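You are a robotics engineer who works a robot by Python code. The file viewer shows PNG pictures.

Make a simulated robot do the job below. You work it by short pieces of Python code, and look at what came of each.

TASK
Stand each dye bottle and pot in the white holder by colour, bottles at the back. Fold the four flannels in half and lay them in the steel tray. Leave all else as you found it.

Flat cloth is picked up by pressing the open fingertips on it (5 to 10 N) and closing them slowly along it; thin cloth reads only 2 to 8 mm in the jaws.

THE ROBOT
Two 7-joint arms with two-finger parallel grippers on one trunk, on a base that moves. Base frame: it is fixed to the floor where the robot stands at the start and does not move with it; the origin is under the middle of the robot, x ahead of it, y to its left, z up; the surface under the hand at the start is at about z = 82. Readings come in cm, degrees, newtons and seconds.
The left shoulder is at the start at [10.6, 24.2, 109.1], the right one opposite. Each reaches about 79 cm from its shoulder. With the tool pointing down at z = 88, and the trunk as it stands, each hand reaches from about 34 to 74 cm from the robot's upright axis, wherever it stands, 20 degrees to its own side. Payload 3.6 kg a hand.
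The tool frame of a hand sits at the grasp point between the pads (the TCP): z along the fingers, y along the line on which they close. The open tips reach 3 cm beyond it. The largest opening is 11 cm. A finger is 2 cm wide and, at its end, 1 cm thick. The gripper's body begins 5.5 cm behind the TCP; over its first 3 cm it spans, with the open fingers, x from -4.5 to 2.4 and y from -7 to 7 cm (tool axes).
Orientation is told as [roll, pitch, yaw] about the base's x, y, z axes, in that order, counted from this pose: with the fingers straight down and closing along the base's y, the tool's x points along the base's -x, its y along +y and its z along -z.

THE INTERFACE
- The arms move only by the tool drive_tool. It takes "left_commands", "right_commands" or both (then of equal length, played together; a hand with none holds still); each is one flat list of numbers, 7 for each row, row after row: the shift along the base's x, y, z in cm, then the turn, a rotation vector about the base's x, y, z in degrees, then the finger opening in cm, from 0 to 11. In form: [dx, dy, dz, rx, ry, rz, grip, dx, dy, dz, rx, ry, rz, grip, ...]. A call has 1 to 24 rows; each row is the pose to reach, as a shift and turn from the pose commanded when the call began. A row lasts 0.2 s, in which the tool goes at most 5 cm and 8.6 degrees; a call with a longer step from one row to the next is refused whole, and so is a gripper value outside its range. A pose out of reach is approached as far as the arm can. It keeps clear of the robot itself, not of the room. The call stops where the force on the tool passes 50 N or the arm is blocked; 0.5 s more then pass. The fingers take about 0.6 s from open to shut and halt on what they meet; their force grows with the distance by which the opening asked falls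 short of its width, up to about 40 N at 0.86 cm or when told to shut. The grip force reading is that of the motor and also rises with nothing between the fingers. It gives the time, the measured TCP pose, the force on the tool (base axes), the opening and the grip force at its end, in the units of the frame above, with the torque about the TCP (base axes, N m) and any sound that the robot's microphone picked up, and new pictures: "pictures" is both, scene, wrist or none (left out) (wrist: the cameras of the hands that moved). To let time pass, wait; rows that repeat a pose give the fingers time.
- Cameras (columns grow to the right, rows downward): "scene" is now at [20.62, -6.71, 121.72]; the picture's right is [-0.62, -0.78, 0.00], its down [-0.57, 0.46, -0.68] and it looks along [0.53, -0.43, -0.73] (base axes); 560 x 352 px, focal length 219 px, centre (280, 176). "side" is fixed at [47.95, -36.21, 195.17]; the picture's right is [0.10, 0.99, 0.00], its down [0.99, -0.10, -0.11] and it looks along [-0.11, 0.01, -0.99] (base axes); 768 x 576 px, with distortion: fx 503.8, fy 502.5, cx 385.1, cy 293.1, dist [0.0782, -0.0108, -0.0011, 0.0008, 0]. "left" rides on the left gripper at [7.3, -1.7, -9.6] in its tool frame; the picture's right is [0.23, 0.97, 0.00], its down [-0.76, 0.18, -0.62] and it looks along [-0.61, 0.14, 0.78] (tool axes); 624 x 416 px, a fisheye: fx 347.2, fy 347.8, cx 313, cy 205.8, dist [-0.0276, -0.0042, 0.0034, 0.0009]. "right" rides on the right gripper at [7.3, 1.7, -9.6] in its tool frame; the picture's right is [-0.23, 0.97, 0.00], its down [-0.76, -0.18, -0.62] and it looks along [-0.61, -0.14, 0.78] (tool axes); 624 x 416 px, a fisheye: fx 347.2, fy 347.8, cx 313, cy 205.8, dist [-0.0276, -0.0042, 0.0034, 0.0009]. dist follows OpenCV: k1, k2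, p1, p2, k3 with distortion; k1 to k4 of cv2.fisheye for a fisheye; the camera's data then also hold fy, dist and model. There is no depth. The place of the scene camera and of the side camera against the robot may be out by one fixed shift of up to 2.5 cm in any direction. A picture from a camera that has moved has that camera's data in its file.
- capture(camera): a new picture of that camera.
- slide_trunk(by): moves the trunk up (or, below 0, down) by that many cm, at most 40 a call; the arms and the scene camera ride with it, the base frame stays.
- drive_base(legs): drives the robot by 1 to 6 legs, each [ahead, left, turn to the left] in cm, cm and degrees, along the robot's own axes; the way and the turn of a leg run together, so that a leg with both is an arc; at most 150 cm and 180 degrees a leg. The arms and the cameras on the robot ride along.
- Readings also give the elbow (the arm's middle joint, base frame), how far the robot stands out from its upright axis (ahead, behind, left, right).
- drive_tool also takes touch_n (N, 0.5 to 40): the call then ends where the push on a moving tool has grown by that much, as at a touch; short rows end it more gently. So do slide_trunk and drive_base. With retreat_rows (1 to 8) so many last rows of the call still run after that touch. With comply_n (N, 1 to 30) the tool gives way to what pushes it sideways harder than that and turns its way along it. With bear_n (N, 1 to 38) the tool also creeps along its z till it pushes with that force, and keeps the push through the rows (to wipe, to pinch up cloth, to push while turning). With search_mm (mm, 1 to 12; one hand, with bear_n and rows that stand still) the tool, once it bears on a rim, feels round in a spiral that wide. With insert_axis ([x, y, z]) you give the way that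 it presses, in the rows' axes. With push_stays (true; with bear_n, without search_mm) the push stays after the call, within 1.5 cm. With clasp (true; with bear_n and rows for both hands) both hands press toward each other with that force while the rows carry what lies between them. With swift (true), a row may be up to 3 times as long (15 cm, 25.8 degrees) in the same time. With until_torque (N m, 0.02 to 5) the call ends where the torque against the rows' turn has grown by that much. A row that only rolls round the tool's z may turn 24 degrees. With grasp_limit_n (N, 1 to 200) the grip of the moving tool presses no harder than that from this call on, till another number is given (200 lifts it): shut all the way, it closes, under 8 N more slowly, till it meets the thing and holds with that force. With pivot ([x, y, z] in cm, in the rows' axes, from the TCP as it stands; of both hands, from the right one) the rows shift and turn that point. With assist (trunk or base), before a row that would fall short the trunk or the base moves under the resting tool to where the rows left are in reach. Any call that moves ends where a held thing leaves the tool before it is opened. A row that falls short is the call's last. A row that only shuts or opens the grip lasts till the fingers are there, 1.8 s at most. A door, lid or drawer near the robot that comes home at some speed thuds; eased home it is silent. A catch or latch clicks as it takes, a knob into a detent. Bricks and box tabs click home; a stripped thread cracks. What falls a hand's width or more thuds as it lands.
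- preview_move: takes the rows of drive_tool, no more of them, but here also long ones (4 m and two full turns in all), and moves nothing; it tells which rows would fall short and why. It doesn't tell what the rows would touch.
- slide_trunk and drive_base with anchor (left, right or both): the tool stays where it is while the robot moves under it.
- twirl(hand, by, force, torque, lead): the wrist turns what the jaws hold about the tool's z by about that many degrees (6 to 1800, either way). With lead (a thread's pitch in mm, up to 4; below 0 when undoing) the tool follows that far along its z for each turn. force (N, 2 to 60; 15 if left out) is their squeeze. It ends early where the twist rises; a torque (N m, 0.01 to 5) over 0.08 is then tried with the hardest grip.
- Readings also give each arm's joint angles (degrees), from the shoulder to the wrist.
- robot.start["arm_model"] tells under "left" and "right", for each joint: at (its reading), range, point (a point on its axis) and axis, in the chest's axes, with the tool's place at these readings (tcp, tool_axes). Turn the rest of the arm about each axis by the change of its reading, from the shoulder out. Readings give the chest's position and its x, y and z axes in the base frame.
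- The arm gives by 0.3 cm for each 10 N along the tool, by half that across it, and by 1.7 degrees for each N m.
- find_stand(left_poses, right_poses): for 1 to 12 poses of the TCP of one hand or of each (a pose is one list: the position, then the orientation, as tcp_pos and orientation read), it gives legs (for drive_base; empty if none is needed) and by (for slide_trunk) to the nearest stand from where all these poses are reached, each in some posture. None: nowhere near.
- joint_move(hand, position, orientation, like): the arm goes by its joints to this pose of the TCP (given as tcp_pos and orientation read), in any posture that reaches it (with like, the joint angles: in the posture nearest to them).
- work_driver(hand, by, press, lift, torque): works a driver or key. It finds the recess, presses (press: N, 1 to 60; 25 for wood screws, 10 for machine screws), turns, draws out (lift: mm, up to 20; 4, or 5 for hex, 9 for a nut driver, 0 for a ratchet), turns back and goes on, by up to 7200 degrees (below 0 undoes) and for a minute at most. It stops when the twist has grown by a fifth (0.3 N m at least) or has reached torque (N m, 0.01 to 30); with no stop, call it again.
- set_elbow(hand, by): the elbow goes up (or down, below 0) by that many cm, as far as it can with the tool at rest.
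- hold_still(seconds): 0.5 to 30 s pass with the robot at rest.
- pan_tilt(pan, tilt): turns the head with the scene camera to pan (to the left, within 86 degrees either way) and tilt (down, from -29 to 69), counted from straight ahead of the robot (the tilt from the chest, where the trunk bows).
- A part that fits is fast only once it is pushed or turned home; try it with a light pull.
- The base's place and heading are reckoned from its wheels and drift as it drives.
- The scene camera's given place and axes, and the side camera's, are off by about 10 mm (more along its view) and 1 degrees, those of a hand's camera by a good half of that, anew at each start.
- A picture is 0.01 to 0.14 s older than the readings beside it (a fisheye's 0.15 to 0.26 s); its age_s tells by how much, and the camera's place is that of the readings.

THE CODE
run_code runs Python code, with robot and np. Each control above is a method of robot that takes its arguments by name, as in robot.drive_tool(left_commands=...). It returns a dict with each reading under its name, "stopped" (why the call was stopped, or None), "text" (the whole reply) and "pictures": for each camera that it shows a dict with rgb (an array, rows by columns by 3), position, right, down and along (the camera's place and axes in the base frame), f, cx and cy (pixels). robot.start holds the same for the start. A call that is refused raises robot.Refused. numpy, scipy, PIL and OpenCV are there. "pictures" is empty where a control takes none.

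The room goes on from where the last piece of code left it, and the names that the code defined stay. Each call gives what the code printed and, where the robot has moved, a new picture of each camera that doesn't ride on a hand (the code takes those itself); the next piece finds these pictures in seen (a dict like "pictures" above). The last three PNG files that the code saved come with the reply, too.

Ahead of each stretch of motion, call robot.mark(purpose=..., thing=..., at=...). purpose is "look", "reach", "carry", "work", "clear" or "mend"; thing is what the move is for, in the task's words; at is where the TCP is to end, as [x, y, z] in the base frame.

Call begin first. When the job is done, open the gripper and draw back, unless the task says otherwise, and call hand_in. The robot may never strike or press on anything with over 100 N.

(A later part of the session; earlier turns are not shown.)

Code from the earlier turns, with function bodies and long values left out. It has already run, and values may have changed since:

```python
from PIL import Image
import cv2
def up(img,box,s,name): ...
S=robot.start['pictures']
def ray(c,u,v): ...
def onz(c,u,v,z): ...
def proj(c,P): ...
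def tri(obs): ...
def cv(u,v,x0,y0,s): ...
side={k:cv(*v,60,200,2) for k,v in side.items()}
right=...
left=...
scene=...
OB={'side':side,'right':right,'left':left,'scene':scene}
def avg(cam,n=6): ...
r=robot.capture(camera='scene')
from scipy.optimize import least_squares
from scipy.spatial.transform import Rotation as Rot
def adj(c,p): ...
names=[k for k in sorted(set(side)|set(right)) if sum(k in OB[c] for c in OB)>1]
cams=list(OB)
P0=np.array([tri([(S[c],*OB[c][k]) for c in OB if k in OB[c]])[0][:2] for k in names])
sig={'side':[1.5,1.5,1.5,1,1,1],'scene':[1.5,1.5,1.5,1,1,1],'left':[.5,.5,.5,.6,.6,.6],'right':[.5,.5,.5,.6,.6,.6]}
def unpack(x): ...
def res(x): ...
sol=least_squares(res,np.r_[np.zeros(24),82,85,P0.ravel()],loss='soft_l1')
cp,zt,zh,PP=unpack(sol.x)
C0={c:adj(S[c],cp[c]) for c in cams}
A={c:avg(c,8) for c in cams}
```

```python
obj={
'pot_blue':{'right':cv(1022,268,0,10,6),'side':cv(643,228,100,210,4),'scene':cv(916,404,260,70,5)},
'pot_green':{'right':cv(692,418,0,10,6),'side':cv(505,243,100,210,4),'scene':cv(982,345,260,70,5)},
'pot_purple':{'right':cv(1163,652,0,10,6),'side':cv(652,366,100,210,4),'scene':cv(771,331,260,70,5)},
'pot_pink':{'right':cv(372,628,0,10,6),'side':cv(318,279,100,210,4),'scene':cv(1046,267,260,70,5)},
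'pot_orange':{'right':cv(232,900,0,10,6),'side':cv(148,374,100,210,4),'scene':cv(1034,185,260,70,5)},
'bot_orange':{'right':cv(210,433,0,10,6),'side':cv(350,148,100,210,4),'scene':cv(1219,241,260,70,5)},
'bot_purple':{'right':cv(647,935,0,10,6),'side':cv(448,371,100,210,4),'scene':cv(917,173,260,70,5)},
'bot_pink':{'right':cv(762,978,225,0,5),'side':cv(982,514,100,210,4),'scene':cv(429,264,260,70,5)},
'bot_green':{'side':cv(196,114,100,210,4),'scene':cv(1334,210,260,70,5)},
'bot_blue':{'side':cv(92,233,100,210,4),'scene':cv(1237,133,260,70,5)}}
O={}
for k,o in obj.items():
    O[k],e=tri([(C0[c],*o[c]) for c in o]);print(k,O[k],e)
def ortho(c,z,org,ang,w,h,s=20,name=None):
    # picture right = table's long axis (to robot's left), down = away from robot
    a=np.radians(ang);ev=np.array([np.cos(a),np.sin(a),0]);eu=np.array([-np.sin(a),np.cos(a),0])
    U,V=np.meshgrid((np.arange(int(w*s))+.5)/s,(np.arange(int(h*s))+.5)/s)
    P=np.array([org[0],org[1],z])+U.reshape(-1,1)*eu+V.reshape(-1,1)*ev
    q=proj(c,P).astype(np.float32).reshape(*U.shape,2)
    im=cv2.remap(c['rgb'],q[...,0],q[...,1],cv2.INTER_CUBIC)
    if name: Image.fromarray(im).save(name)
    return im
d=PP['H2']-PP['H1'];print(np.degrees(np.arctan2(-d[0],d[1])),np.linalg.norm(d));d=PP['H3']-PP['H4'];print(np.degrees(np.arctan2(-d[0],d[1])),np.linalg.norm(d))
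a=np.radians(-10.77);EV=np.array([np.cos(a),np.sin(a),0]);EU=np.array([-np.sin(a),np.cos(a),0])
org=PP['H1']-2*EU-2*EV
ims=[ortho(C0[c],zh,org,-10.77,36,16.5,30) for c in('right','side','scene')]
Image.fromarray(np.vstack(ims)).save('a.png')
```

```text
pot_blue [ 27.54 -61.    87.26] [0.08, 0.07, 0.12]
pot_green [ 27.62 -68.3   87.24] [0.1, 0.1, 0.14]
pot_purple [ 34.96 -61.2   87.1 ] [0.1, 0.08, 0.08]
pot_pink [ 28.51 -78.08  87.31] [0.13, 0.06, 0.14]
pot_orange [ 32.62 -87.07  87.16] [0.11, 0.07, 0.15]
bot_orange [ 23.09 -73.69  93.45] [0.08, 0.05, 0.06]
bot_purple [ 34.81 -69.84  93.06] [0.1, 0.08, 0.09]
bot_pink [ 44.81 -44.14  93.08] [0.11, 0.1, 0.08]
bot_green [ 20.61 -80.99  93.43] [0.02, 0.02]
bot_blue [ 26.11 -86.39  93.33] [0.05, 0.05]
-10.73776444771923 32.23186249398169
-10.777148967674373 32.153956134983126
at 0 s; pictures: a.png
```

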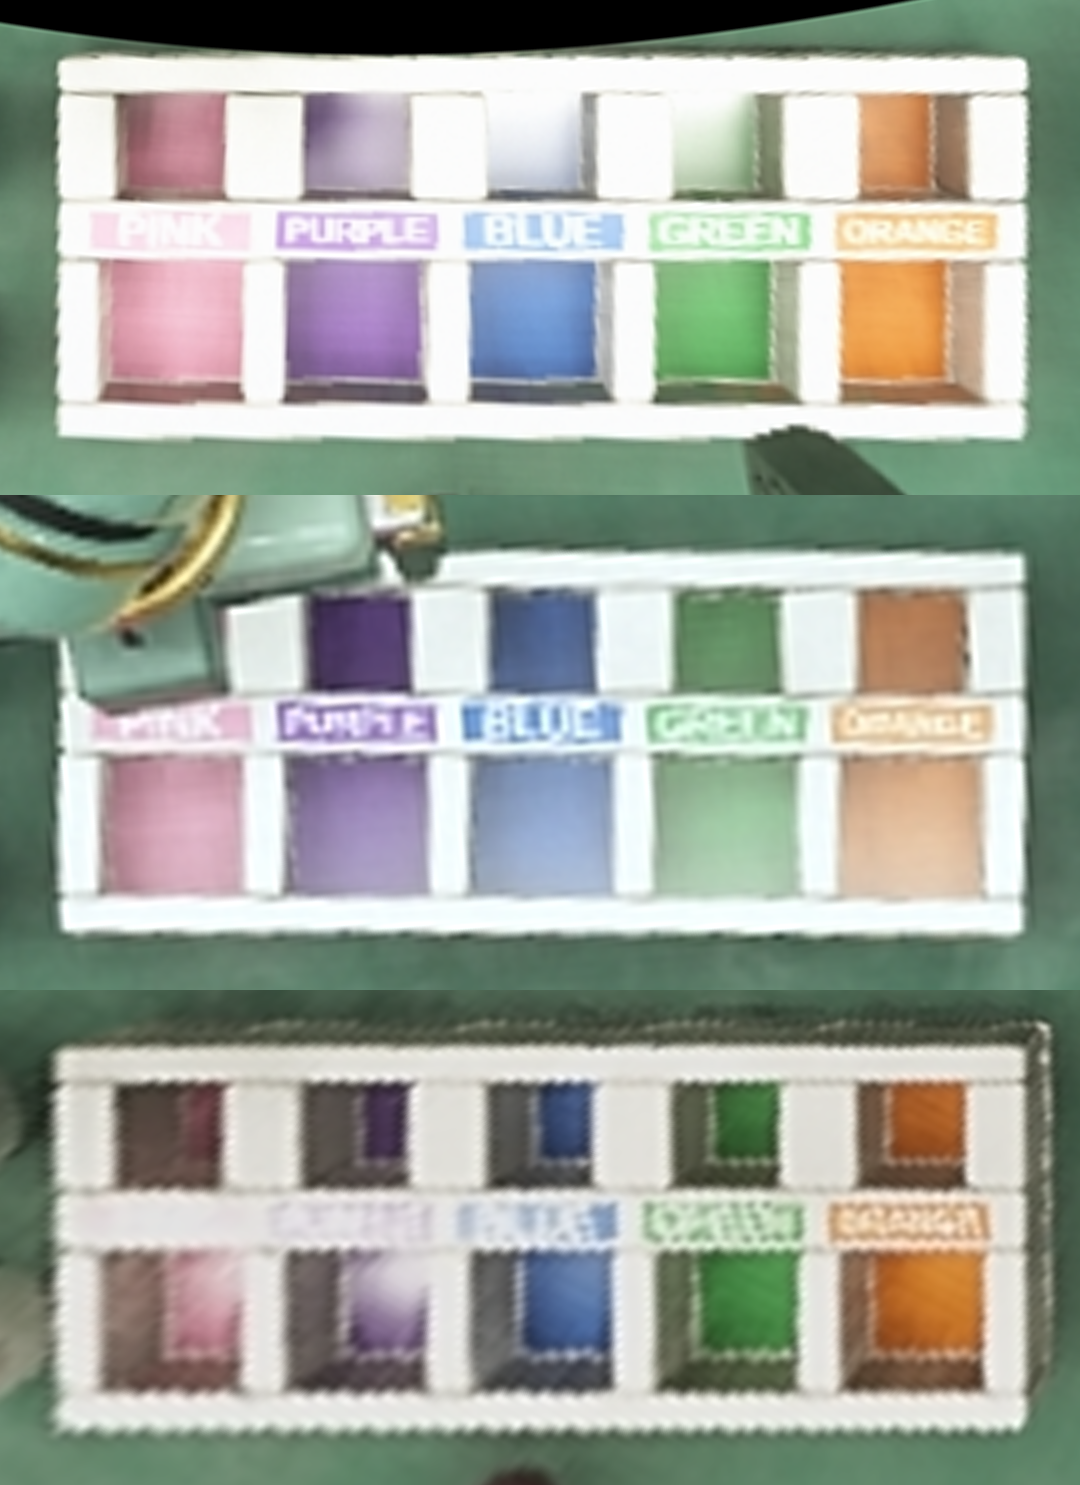

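```python
H1=PP['H1'].copy();H1[2]=0
def uv(P): d=np.array(P)[:2]-H1[:2];return np.array([d@EU[:2],d@EV[:2]])
def W(u,v,z): return H1+u*EU+v*EV+np.array([0,0,z])
for k in O:print(k,uv(O[k]))
for k in PP:print(k,uv(PP[k]))
print('robot',uv([.34,0]))
def circ(p,r,z,n=48):
    t=np.linspace(0,2*np.pi,n);return np.c_[p[0]+r*np.cos(t),p[1]+r*np.sin(t),np.full(n,z)]
def overlay(c,lines,box,s,name,col=(255,0,0)):
    im=Image.fromarray(c['rgb']).crop(box);im=np.array(im.resize((im.width*s,im.height*s),Image.BICUBIC))
    for L in lines:
        q=(proj(c,L)-box[:2]+.5)*s-.5
        cv2.polylines(im,[np.round(q*8).astype(np.int32)],False,col,1,cv2.LINE_AA,3)
    if name: Image.fromarray(im).save(name)
    return im
L=[]
for k,p in O.items():
    if k[0]=='p': L+=[circ(p,2.15,87.1),circ(p,2.05,82.3)]
    else: L+=[circ(p,1.5,82.3),circ(p,1.5,89.3),circ(p,.85,91.6)]
overlay(C0['right'],L,(0,10,240,180),6,'a.png')
overlay(C0['scene'],L,(320,85,540,180),7,'b.png')
ims=[ortho(C0[c],86.2,W(33,-6,0),-10.77,44,28,16) for c in('side','scene','left')]
Image.fromarray(np.vstack(ims)).save('c.png')
```

```text
pot_blue [-6.56  3.46]
pot_green [-13.72   4.91]
pot_purple [-5.37 10.79]
pot_pink [-23.16   7.6 ]
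pot_orange [-31.22  13.32]
bot_orange [-19.85   1.47]
bot_purple [-13.89  12.26]
bot_pink [13.23 17.28]
bot_green [-27.49   0.39]
bot_blue [-31.76   6.8 ]
A1 [-37.25  19.57]
A2 [-12.52  19.26]
A3 [-12.43  44.14]
A4 [-37.31  44.57]
B1 [-8.84 19.02]
B2 [15.93 19.89]
B3 [14.81 44.98]
B4 [-9.86 43.99]
C1 [18.6  19.49]
C2 [43.46 19.55]
C3 [43.24 44.56]
C4 [18.41 44.64]
D1 [47.2 19. ]
D2 [72.21 20.3 ]
D3 [70.59 45.3 ]
D4 [45.71 44.02]
H1 [0. 0.]
H2 [32.23 -0.02]
H3 [32.15 12.5 ]
H4 [-0.01 12.5 ]
T1 [-39.53  -2.83]
T3 [74.18 46.21]
robot [ 48.29 -34.66]
at 0 s; pictures: a.png, b.png, c.png
```

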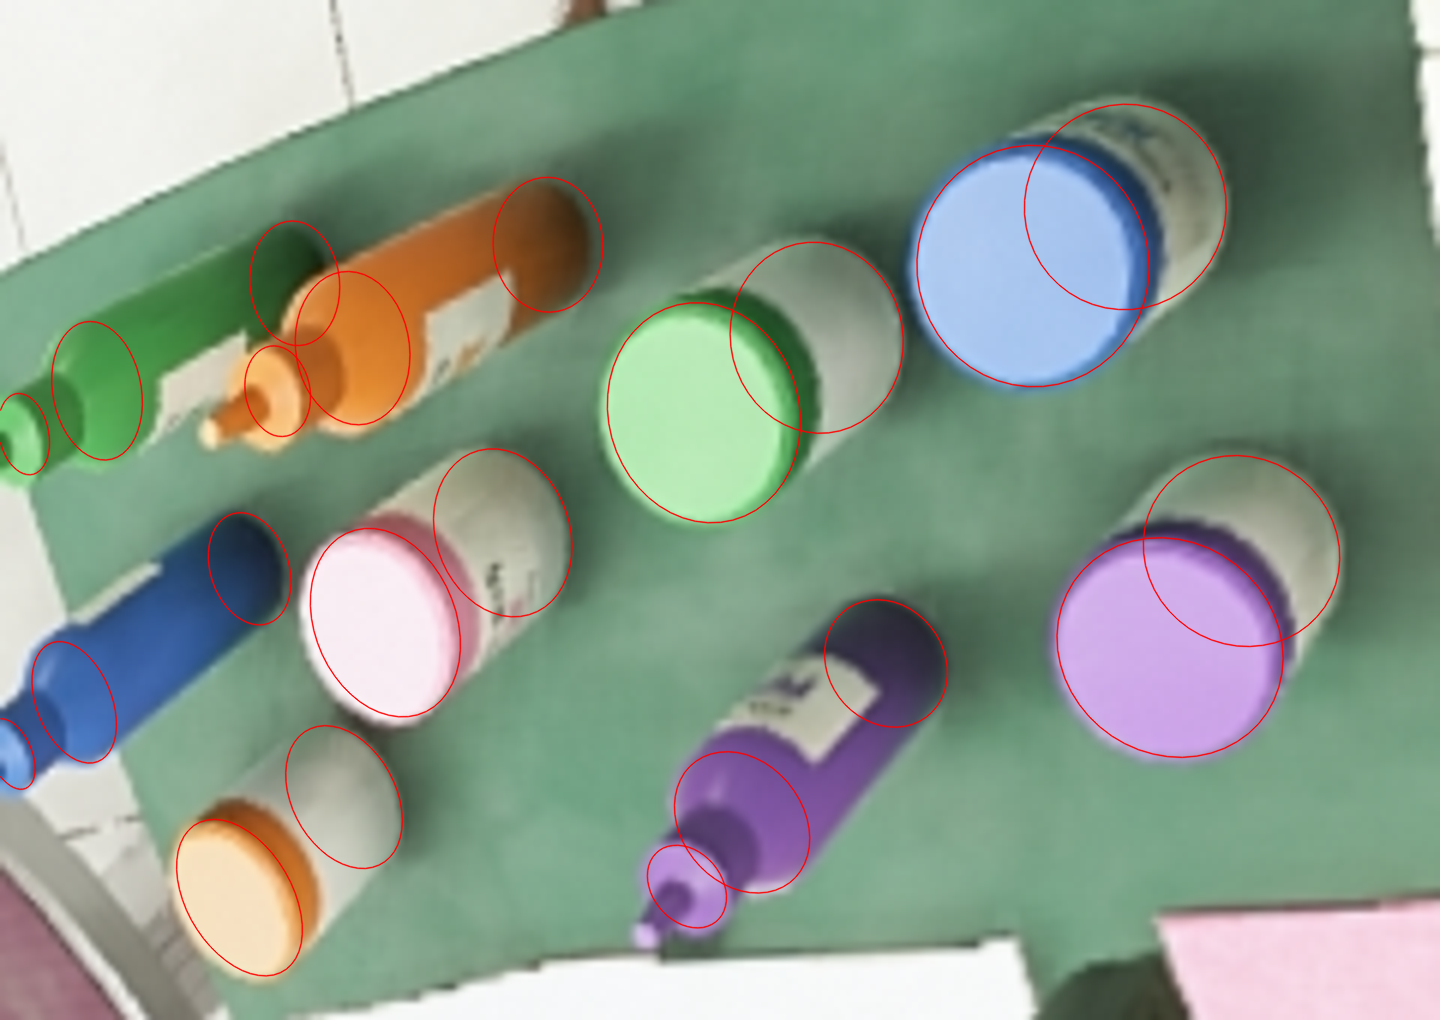

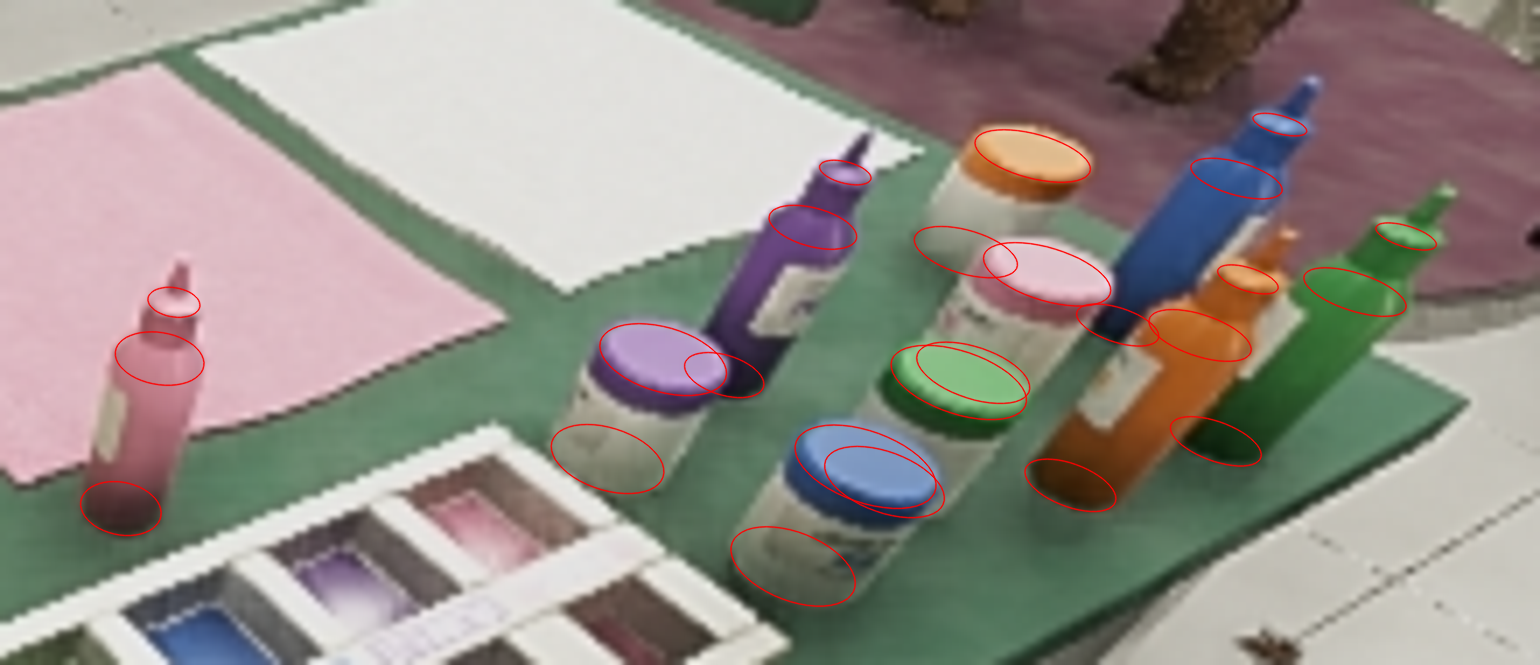

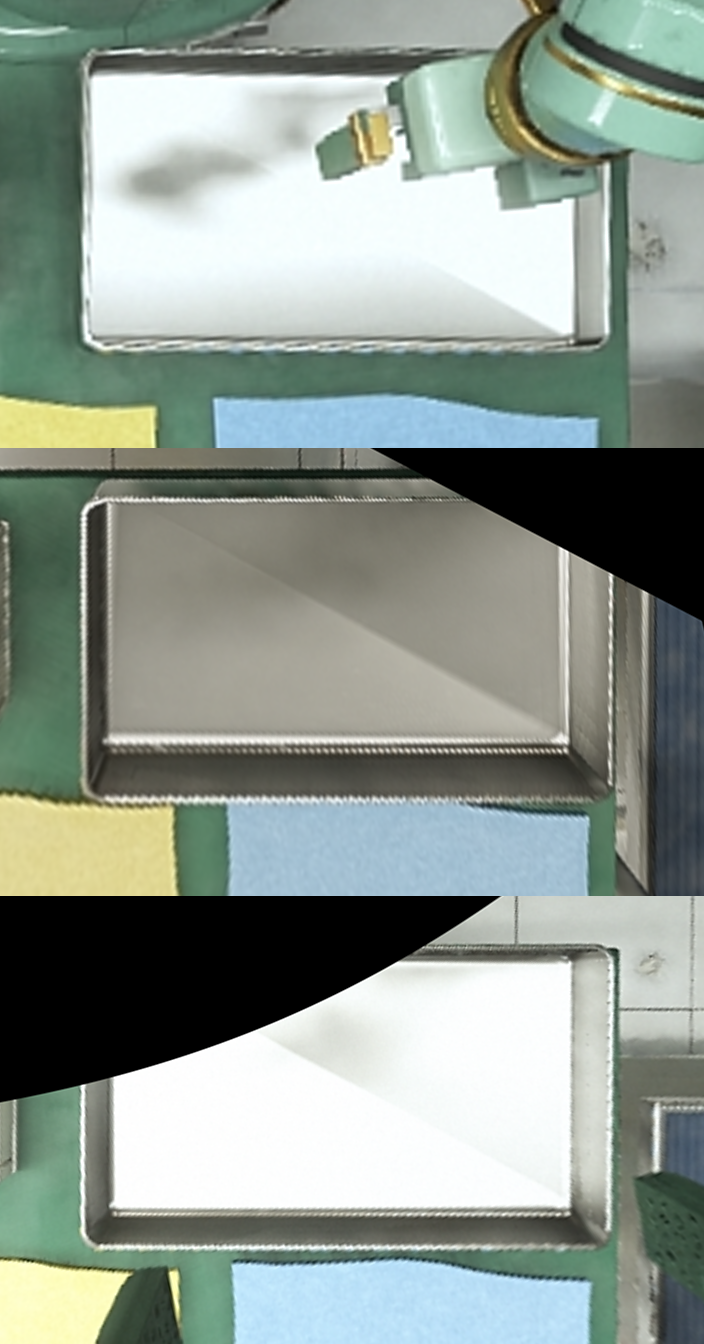

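```python
R0=np.diag([-1.,1,-1])
def Rm(o): return Rot.from_euler('xyz',o,degrees=True).as_matrix()@R0
def Ro(R): return Rot.from_matrix(R@R0).as_euler('xyz',degrees=True)
ST=dict(robot.start)
def upd(r):
    for k,v in r.items():
        if k not in('pictures',): ST[k]=v
    return r
def cur(h): return np.array(ST[h+'_tcp_pos'],float),Rm(ST[h+'_orientation'])
def row(h,p,o,g):
    p0,Rc=cur(h);R=Rm(o) if np.ndim(o)==1 else o
    return list(np.array(p)-p0)+list(np.degrees(Rot.from_matrix(R@Rc.T).as_rotvec()))+[g]
def prev(h,poses):
    rows=[x for p,o in poses for x in row(h,p,o,6)]
    r=robot.preview_move(**{h+'_commands':[float(x) for x in rows]});return r
u0,v0=22,-34.7
def rel(u,v,z): return [v-v0+.34,u-u0,z]
for name,seq in {'far':[(rel(-31.2,13.3,100),[0,0,0]),(rel(-31.2,13.3,88),[0,0,0]),(rel(-27.5,.4,89),[0,0,0]),(rel(-6.5,3.5,88),[0,0,0])],
 'hold':[(rel(3.8,3,102),[0,0,0]),(rel(3.8,3,89),[0,0,0]),(rel(16,3,102),[0,0,0]),(rel(28.5,3,102),[0,0,0]),(rel(28.5,3,89),[0,0,0]),(rel(28.5,9.1,88),[0,0,50])]}.items():
    r=prev('right',seq);print(name,r['text'])
print(r.keys())
for dv in(0,4):
    xs=32+34.7-dv
    print(dv,robot.find_stand(left_poses=[[xs,10,85.2,0,0,-90],[xs,10,102,0,0,-90]],right_poses=[[xs,-10,85.2,0,0,90],[xs,-10,102,0,0,90]])['text'])
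```

```text
far every row is in reach
hold right hand would fall short: row 3, 4, 5, 6 (row 3: the arm would meet the other arm; short by 12.1 cm and 0.0 degrees; the last pose is in reach with the trunk moved by 5.0 cm; with assist the robot looks for a place from which the rows are in reach)
dict_keys(['stopped', 'text', 'right hand would fall short', 'pictures'])
0 legs: [[7.5, 0.0, 0.0]]
by: 0.0
4 legs: [[7.5, 0.0, 0.0]]
by: 0.0
at 0 s; pictures: scene, side
```

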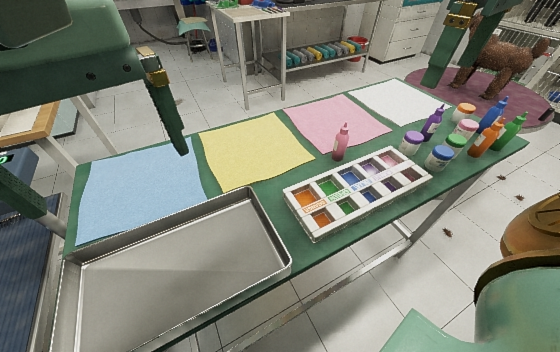

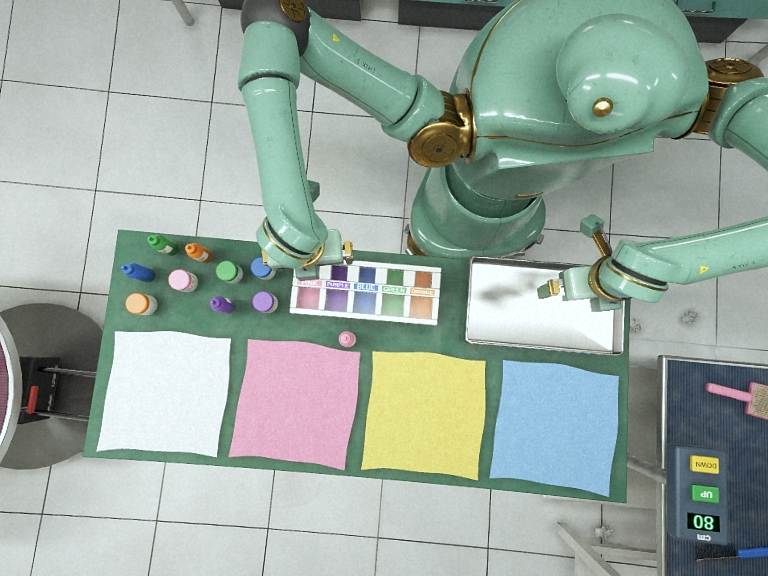

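```python
AM=robot.start['arm_model']
def fk_chest(h,q):
    m=AM[h];R=np.eye(3);t=np.zeros(3);pts=[]
    for i in range(7):
        p=np.array(m['point'][i]);a=np.array(m['axis'][i]);a=a/np.linalg.norm(a)
        pts.append(R@p+t)
        Ri=Rot.from_rotvec(a*np.radians(q[i]-m['at'][i])).as_matrix()
        t=R@(p-Ri@p)+t;R=R@Ri
    return R@np.array(m['tcp'])+t,R@np.array(m['tool_axes']).T,np.array(pts)
def fk(h,q,st=None):
    st=st or ST;Cp=np.array(st['chest position']);CR=np.array(st['chest axes']).T
    p,R,pts=fk_chest(h,q);return CR@p+Cp,CR@R,pts@CR.T+Cp
def ik(h,p,R,q0,st=None):
    rg=np.array(AM[h]['range']);q0=np.clip(q0,rg[:,0]+.1,rg[:,1]-.1)
    def f(q):
        a,B,_=fk(h,q,st);return np.r_[a-p,np.degrees(Rot.from_matrix(B@R.T).as_rotvec())*.5,(q-q0)*.002]
    s=least_squares(f,q0,bounds=(rg[:,0],rg[:,1]));return s.x,np.linalg.norm(s.fun[:6])
for h in('left','right'):print(fk(h,ST[h+'_joint angles']))
for x in(58,61,64,67):
  for yaw in(90,-90):
    seq=[([45,-30,105],[0,0,yaw/2]),([x,-15,100],[0,0,yaw]),([x,-10,85.2],[0,0,yaw])]
    print(x,yaw,prev('right',seq)['text'])
for x in(58,61,64,67):
  for yaw in(90,-90):
    seq=[([45,10,105],[0,0,yaw/2]),([x,15,100],[0,0,yaw]),([x,10,85.2],[0,0,yaw])]
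    print('L',x,yaw,prev('left',seq)['text'])
```

```text
(array([ 41.23,  -2.7 , 109.26]), array([[-1.  , -0.  , -0.  ],
       [-0.  ,  1.  ,  0.01],
       [ 0.  ,  0.01, -1.  ]]), array([[ 10.61,  17.37, 109.1 ],
       [ 10.61,  24.17, 109.11],
       [ 17.9 ,  25.44, 114.85],
       [ 35.42,  25.54, 128.21],
       [ 38.86,  16.59, 129.44],
       [ 41.27,  -2.81, 128.26],
       [ 41.27,  -2.78, 122.76]]))
(array([ 31.46, -47.24, 110.58]), array([[-1.  ,  0.  , -0.  ],
       [ 0.  ,  1.  , -0.01],
       [ 0.  , -0.01, -1.  ]]), array([[ 10.62, -17.37, 109.11],
       [ 10.62, -24.17, 109.11],
       [  7.38, -30.71, 114.98],
       [  2.58, -46.71, 129.33],
       [ 12.01, -48.28, 130.73],
       [ 31.52, -47.03, 129.58],
       [ 31.5 , -47.08, 124.08]]))
58 90 right hand would fall short: row 2, 3 (row 2: joint 2 at its end (1 is at the shoulder); short by 2.9 cm and 6.0 degrees; another posture of the arm reaches the last pose; with assist the robot looks for a place from which the rows are in reach)
58 -90 right hand would fall short: row 2, 3 (row 2: joint 2, 7 at its end (1 is at the shoulder); short by 3.2 cm and 7.0 degrees; another posture of the arm reaches the last pose; with assist the robot looks for a place from which the rows are in reach)
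61 90 right hand would fall short: row 2, 3 (row 2: joint 2 at its end (1 is at the shoulder); short by 5.0 cm and 11.0 degrees; another posture of the arm reaches the last pose; with assist the robot looks for a place from which the rows are in reach)
61 -90 right hand would fall short: row 2, 3 (row 2: joint 2, 7 at its end (1 is at the shoulder); short by 5.0 cm and 10.0 degrees; another posture of the arm reaches the last pose; with assist the robot looks for a place from which the rows are in reach)
64 90 right hand would fall short: row 2, 3 (row 2: joint 2 at its end (1 is at the shoulder); short by 7.2 cm and 14.0 degrees; another posture of the arm reaches the last pose; with assist the robot looks for a place from which the rows are in reach)
64 -90 right hand would fall short: row 2, 3 (row 2: joint 2 at its end (1 is at the shoulder); short by 7.3 cm and 14.0 degrees; another posture of the arm reaches the last pose; with assist the robot looks for a place from which the rows are in reach)
67 90 right hand would fall short: row 2, 3 (row 2: joint 2 at its end (1 is at the shoulder); short by 9.6 cm and 16.0 degrees; another posture of the arm reaches the last pose; with assist the robot looks for a place from which the rows are in reach)
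67 -90 right hand would fall short: row 2, 3 (row 2: joint 2 at its end (1 is at the shoulder); short by 9.6 cm and 16.0 degrees; another posture of the arm reaches the last pose; with assist the robot looks for a place from which the rows are in reach)
L 58 90 every row is in reach
L 58 -90 every row is in reach
L 61 90 every row is in reach
L 61 -90 every row is in reach
L 64 90 every row is in reach
L 64 -90 every row is in reach
L 67 90 every row is in reach
L 67 -90 every row is in reach
at 0 s; pictures: scene, side
```

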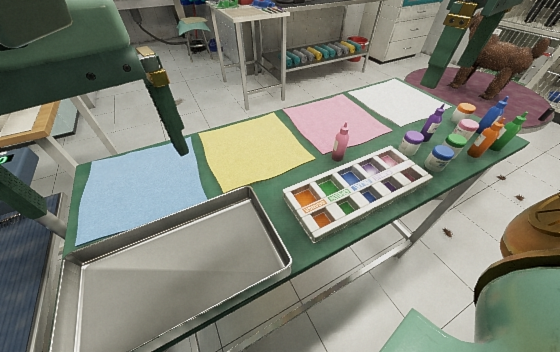

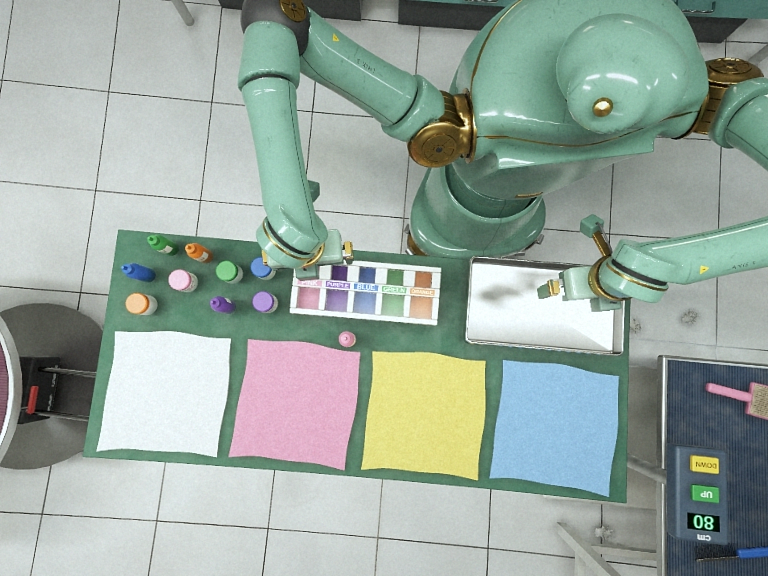

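```python
rng=np.random.default_rng(0)
def sols(h,p,o,n=40):
    rg=np.array(AM[h]['range']);out=[]
    for i in range(n):
        q0=rng.uniform(rg[:,0]+10,rg[:,1]-10)
        q,e=ik(h,np.array(p,float),Rm(o),q0)
        if e<.05: out.append(q)
    return sorted(out,key=lambda q:q[0])
for p,o in[(rel(-6.5,3.5,100),[0,0,0]),([66,-10,85.2],[0,0,90]),(rel(-31,13,88),[0,0,0]),(rel(28.5,3,102),[0,0,0])]:
    print(p,o)
    for q in sols('right',p,o,30):print(np.round(q),fk('right',q)[2][3].round())
```

```text
[38.540000000000006, -28.5, 100] [0, 0, 0]
[ -27.  113.   57.  132.  145. -107.   93.] [ 21. -52. 119.]
[  4. 141.  13. 132. 149. -67.  59.] [ 18. -43. 133.]
[  4. 143.  12. 132. 150. -66.  57.] [ 18. -43. 133.]
[  90.   65.  -51.  132.  164. -149.  128.] [ 26. -52. 107.]
[  94.   67.  -57.  132. -132.  143. -170.] [ 25. -52. 108.]
[ 109.   69.  -74.  132. -122.  131. -163.] [ 24. -52. 111.]
[ 111.   69.  -76.  132.  153. -130.  112.] [ 24. -52. 112.]
[ 170.   59. -145.  132.  144.  -92.   82.] [ 20. -50. 124.]
[66, -10, 85.2] [0, 0, 90]
[  76.  -15.   -2.   47.   49. -141.  -24.] [ 39. -16.  97.]
[  76.  -20.   12.   47.   32. -138.  -31.] [ 38. -14.  98.]
[ 77. -23.  19.  47. 101. 136.  42.] [ 38. -13.  98.]
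[ 77. -23.  19.  47. 101. 136.  42.] [ 38. -13.  98.]
[  78.   -5.  -25.   47.   74. -138.  -14.] [ 40. -20.  98.]
[ 80.  -2. -33.  47. 160. 135.  66.] [ 40. -21.  99.]
[ 80.  -1. -36.  47. 164. 134.  68.] [ 40. -22.  99.]
[ 80.  -1. -36.  47. 164. 134.  68.] [ 40. -22.  99.]
[  96.    8.  -83.   47. -134.  108.   94.] [ 42. -26. 105.]
[ 100.    8.  -93.   47.  121. -102.  -19.] [ 42. -26. 107.]
[ 104.    8. -102.   47.  128.  -97.  -22.] [ 42. -26. 108.]
[ 106.    7. -109.   47. -103.   93.  100.] [ 42. -25. 109.]
[ 107.    7. -110.   47. -102.   93.  100.] [ 42. -25. 110.]
[ 117.   -0. -141.   47.  -64.   78.   98.] [ 42. -22. 114.]
[48.040000000000006, -53, 88] [0, 0, 0]
[-57. 102.  63.  88. 124. -99.  38.] [ 19. -54. 111.]
[-28. 147. -21.  88. -25.  49. 138.] [ 30. -42. 126.]
[-28. 147. -21.  88. -25.  49. 138.] [ 30. -42. 126.]
[-28. 147. -21.  88. -25.  49. 138.] [ 30. -42. 126.]
[-24. 139. -13.  88. 164. -53.  -2.] [ 27. -45. 125.]
[-22. 125.  -0.  88. 144. -65.  15.] [ 23. -50. 122.]
[  47.   67.  -16.   88.  120. -136.   56.] [ 20. -52. 100.]
[  52.   71.  -26.   88.  120. -127.   52.] [ 20. -53. 102.]
[  71.   77.  -54.   88. -135.  114.  150.] [ 19. -54. 106.]
[ 74.   4.  58.  88.  52. 164.  32.] [ 38. -29.  95.]
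[  85.   -2.   71.   88.  -19. -135.  -29.] [ 40. -26. 100.]
[  91.   79.  -78.   88. -127.  108.  154.] [ 19. -54. 108.]
[ 100.   79.  -89.   88. -124.  105.  155.] [ 19. -54. 109.]
[101.  -4.  90.  88.  58. 109.  61.] [ 42. -25. 107.]
[ 105.   79.  -95.   88. -122.  104.  156.] [ 19. -54. 109.]
[112.  -3. 103.  88.  54.  93.  69.] [ 42. -25. 113.]
[117.  -1. 110.  88.  51.  85.  74.] [ 41. -26. 115.]
[120.  -0. 113.  88.  49.  81.  76.] [ 41. -27. 117.]
[38.040000000000006, 6.5, 102] [0, 0, 0]
[ 103.   -3.  -67.  101. -146.  147. -135.] [ 42. -20. 110.]
[ 106.   -2.  -70.  101.  150. -140.  157.] [ 42. -21. 111.]
[ 108.   -1.  -72.  101.  149. -137.  155.] [ 42. -21. 112.]
[ 113.    0.  -76.  101.  147. -127.  148.] [ 41. -22. 115.]
[ 121.    2.  -84.  101.  146. -114.  138.] [ 40. -22. 118.]
[ 121.    2.  -84.  101.  146. -114.  138.] [ 40. -22. 119.]
[ 121.    2.  -84.  101.  146. -113.  137.] [ 40. -22. 119.]
[ 125.    2.  -88.  101.  146. -108.  133.] [ 40. -22. 121.]
[ 133.    2.  -95.  101.  -92.   98. -114.] [ 38. -22. 124.]
[135.   2. -97. 101. 148. -96. 123.] [ 38. -22. 125.]
[ 138.    1. -100.  101.  150.  -91.  119.] [ 37. -22. 126.]
[ 138.    1. -100.  101.  -84.   91. -115.] [ 37. -22. 126.]
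[ 151.   -3. -112.  101.  159.  -77.  104.] [ 33. -20. 131.]
[ 152.   -3. -113.  101.  159.  -76.  103.] [ 32. -20. 131.]
[ 170.  -14. -130.  101.  -29.   63. -139.] [ 24. -14. 136.]
at 0 s; pictures: none, as the robot has not moved
```

```python
def brief(r,hs=('right',)):
    upd(r);s='t=%.1f stopped=%s'%(r['clock'],r['stopped'])
    for h in hs: s+='\n %s p=%s o=%s F=%s M=%s w=%s g=%s q=%s'%(h,r[h+'_tcp_pos'],r[h+'_orientation'],r[h+'_ft_force'],r[h+'_moment'],r[h+'_gripper_width'],r[h+'_grasp_force'],np.round(r[h+'_joint angles']))
    for l in r['text'].split('\n'):
        if any(w in l.lower() for w in('sound','short','heard','thud','click')): s+='\n !! '+l
    print(s)
robot.mark(purpose='reach',thing='dye pots and bottles',at=[17.2,-78.0,110.5])
r=robot.drive_base(legs=[[-2.5,-26.2,-10.8]]);upd(r);print(r['text'])
B={c:avg(c,8) for c in cams}
up(B['right']['rgb'],(0,0,624,416),2,'a.png')
up(B['left']['rgb'],(0,0,624,416),2,'b.png')
```

```text
clock: 2.6
left_tcp_pos: [35.07, -35.68, 109.27]
left_orientation: [0.4, 0.2, -10.4]
left_ft_force: [-0.2, 0.4, 0.2]
left_moment: [-0.04, -0.02, -0.01]
left_gripper_width: 11.0
left_grasp_force: 0.0
left_joint angles: [142.2, 7.7, -97.1, 94.3, 161.1, -105.2, 116.3]
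left_elbow: [34.49, -6.81, 128.2]
right_tcp_pos: [17.3, -77.64, 110.54]
right_orientation: [-0.6, 0.2, -10.7]
right_ft_force: [0.0, 0.0, 0.0]
right_moment: [-0.01, 0.0, 0.0]
right_gripper_width: 11.0
right_grasp_force: 0.0
right_joint angles: [42.8, 135.7, -21.1, 115.2, 164.3, -105.2, 37.0]
right_elbow: [-11.0, -71.69, 129.29]
trunk travel left (down, up): [-20.9, 55.4]
robot x, y, heading: [-5.16, -25.58, -10.4]
stands out: [47.0, 29.0, 31.0, 55.0]
chest position: [3.6, -27.02, 109.58]
chest axes: [[0.954, -0.1778, -0.2413], [0.1833, 0.9831, 0.0007], [0.2371, -0.0449, 0.9704]]
head pan, tilt: [-38.6, 46.9]
at 3 s; pictures: scene, side, a.png, b.png
```

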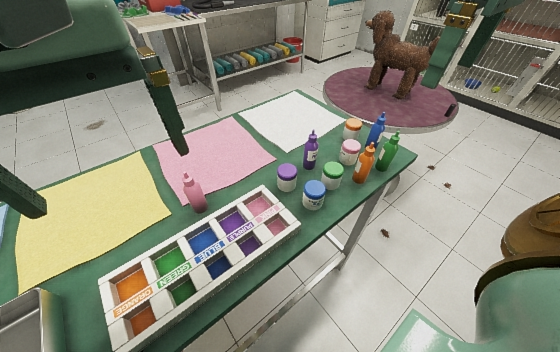

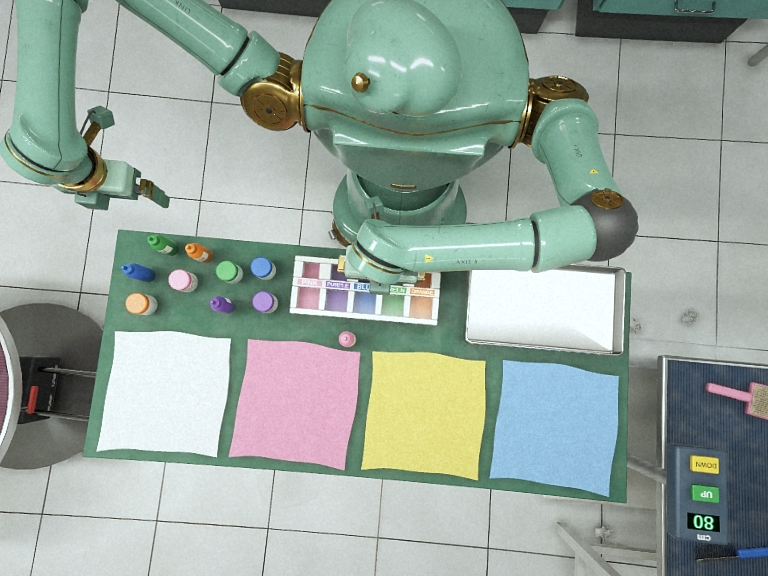

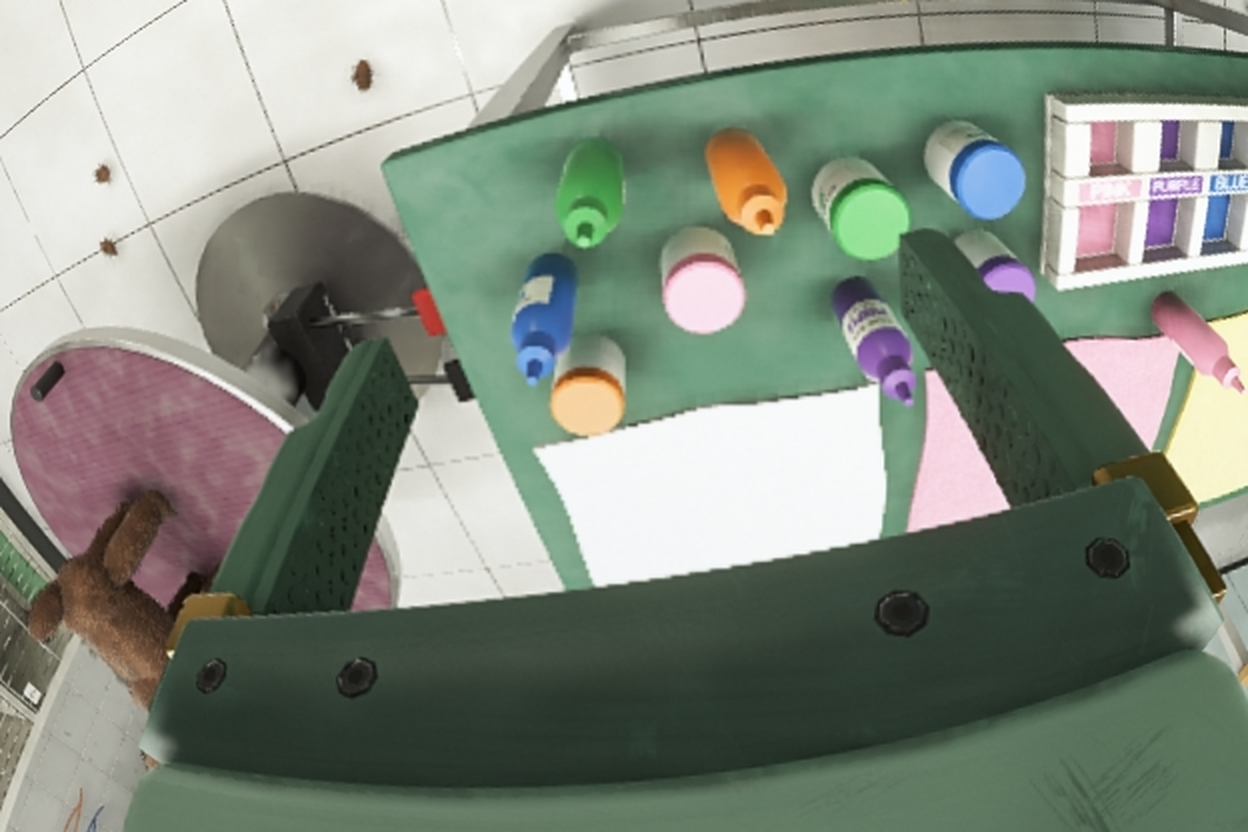

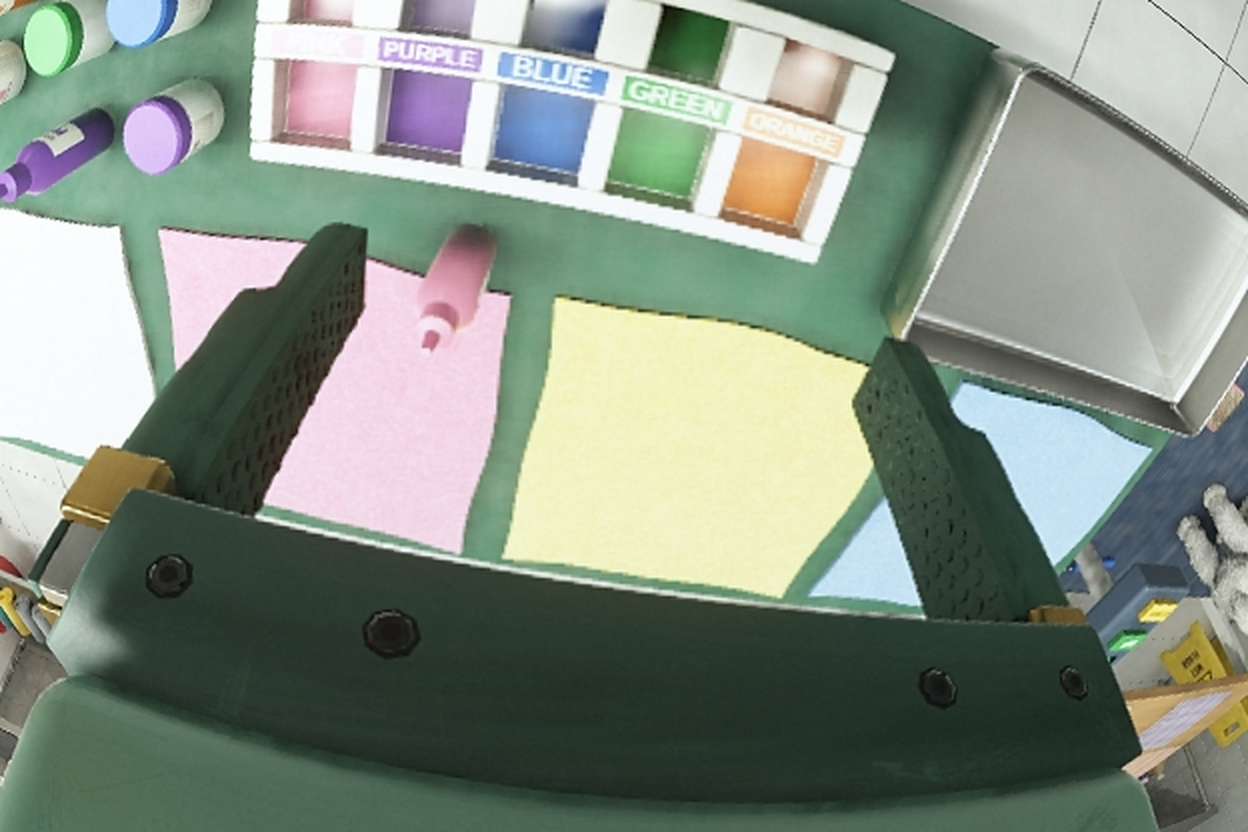

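```python
def toolcam(c,h,st=None):
    st=st or ST;p=np.array(st[h+'_tcp_pos']);R=Rm(st[h+'_orientation']);t=dict(c)
    t['position']=R.T@(np.array(c['position'])-p)
    for k in('right','down','along'):t[k]=R.T@np.array(c[k])
    return t
TC={h:toolcam(B[h],h) for h in('left','right')}
for h in TC: print({k:TC[h][k].round(4).tolist() for k in('position','right','down','along')})
def fing(w): return [np.array([[1,s*w/2,-3],[1,s*w/2,3],[-1,s*w/2,3],[-1,s*w/2,-3]]) for s in(-1,1)]+[np.array([[1,s*w/2,3],[1,s*(w/2+1),3]]) for s in (-1,1)]
a=np.hstack([overlay(TC['right'],fing(11),(150,155,230,235),9,None),overlay(TC['right'],fing(11),(430,100,510,180),9,None)])
b=np.hstack([overlay(TC['left'],fing(11),(125,100,205,180),9,None),overlay(TC['left'],fing(11),(410,155,490,235),9,None)])
Image.fromarray((255*(np.vstack([a,b])/255.)**.6).astype(np.uint8)).save('a.png')
up(B['right']['rgb'],(180,30,624,240),4,'b.png')
up(B['scene']['rgb'],(80,80,440,352),4,'c.png')
```

```text
{'position': [7.2812, -1.7117, -9.4568], 'right': [0.2284, 0.9736, 0.0005], 'down': [-0.7601, 0.1786, -0.6248], 'along': [-0.6085, 0.1423, 0.7808]}
{'position': [7.2354, 1.7144, -9.5533], 'right': [-0.2262, 0.9741, -0.0007], 'down': [-0.7612, -0.1773, -0.6238], 'along': [-0.6078, -0.1406, 0.7816]}
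at 3 s; pictures: a.png, b.png, c.png
```

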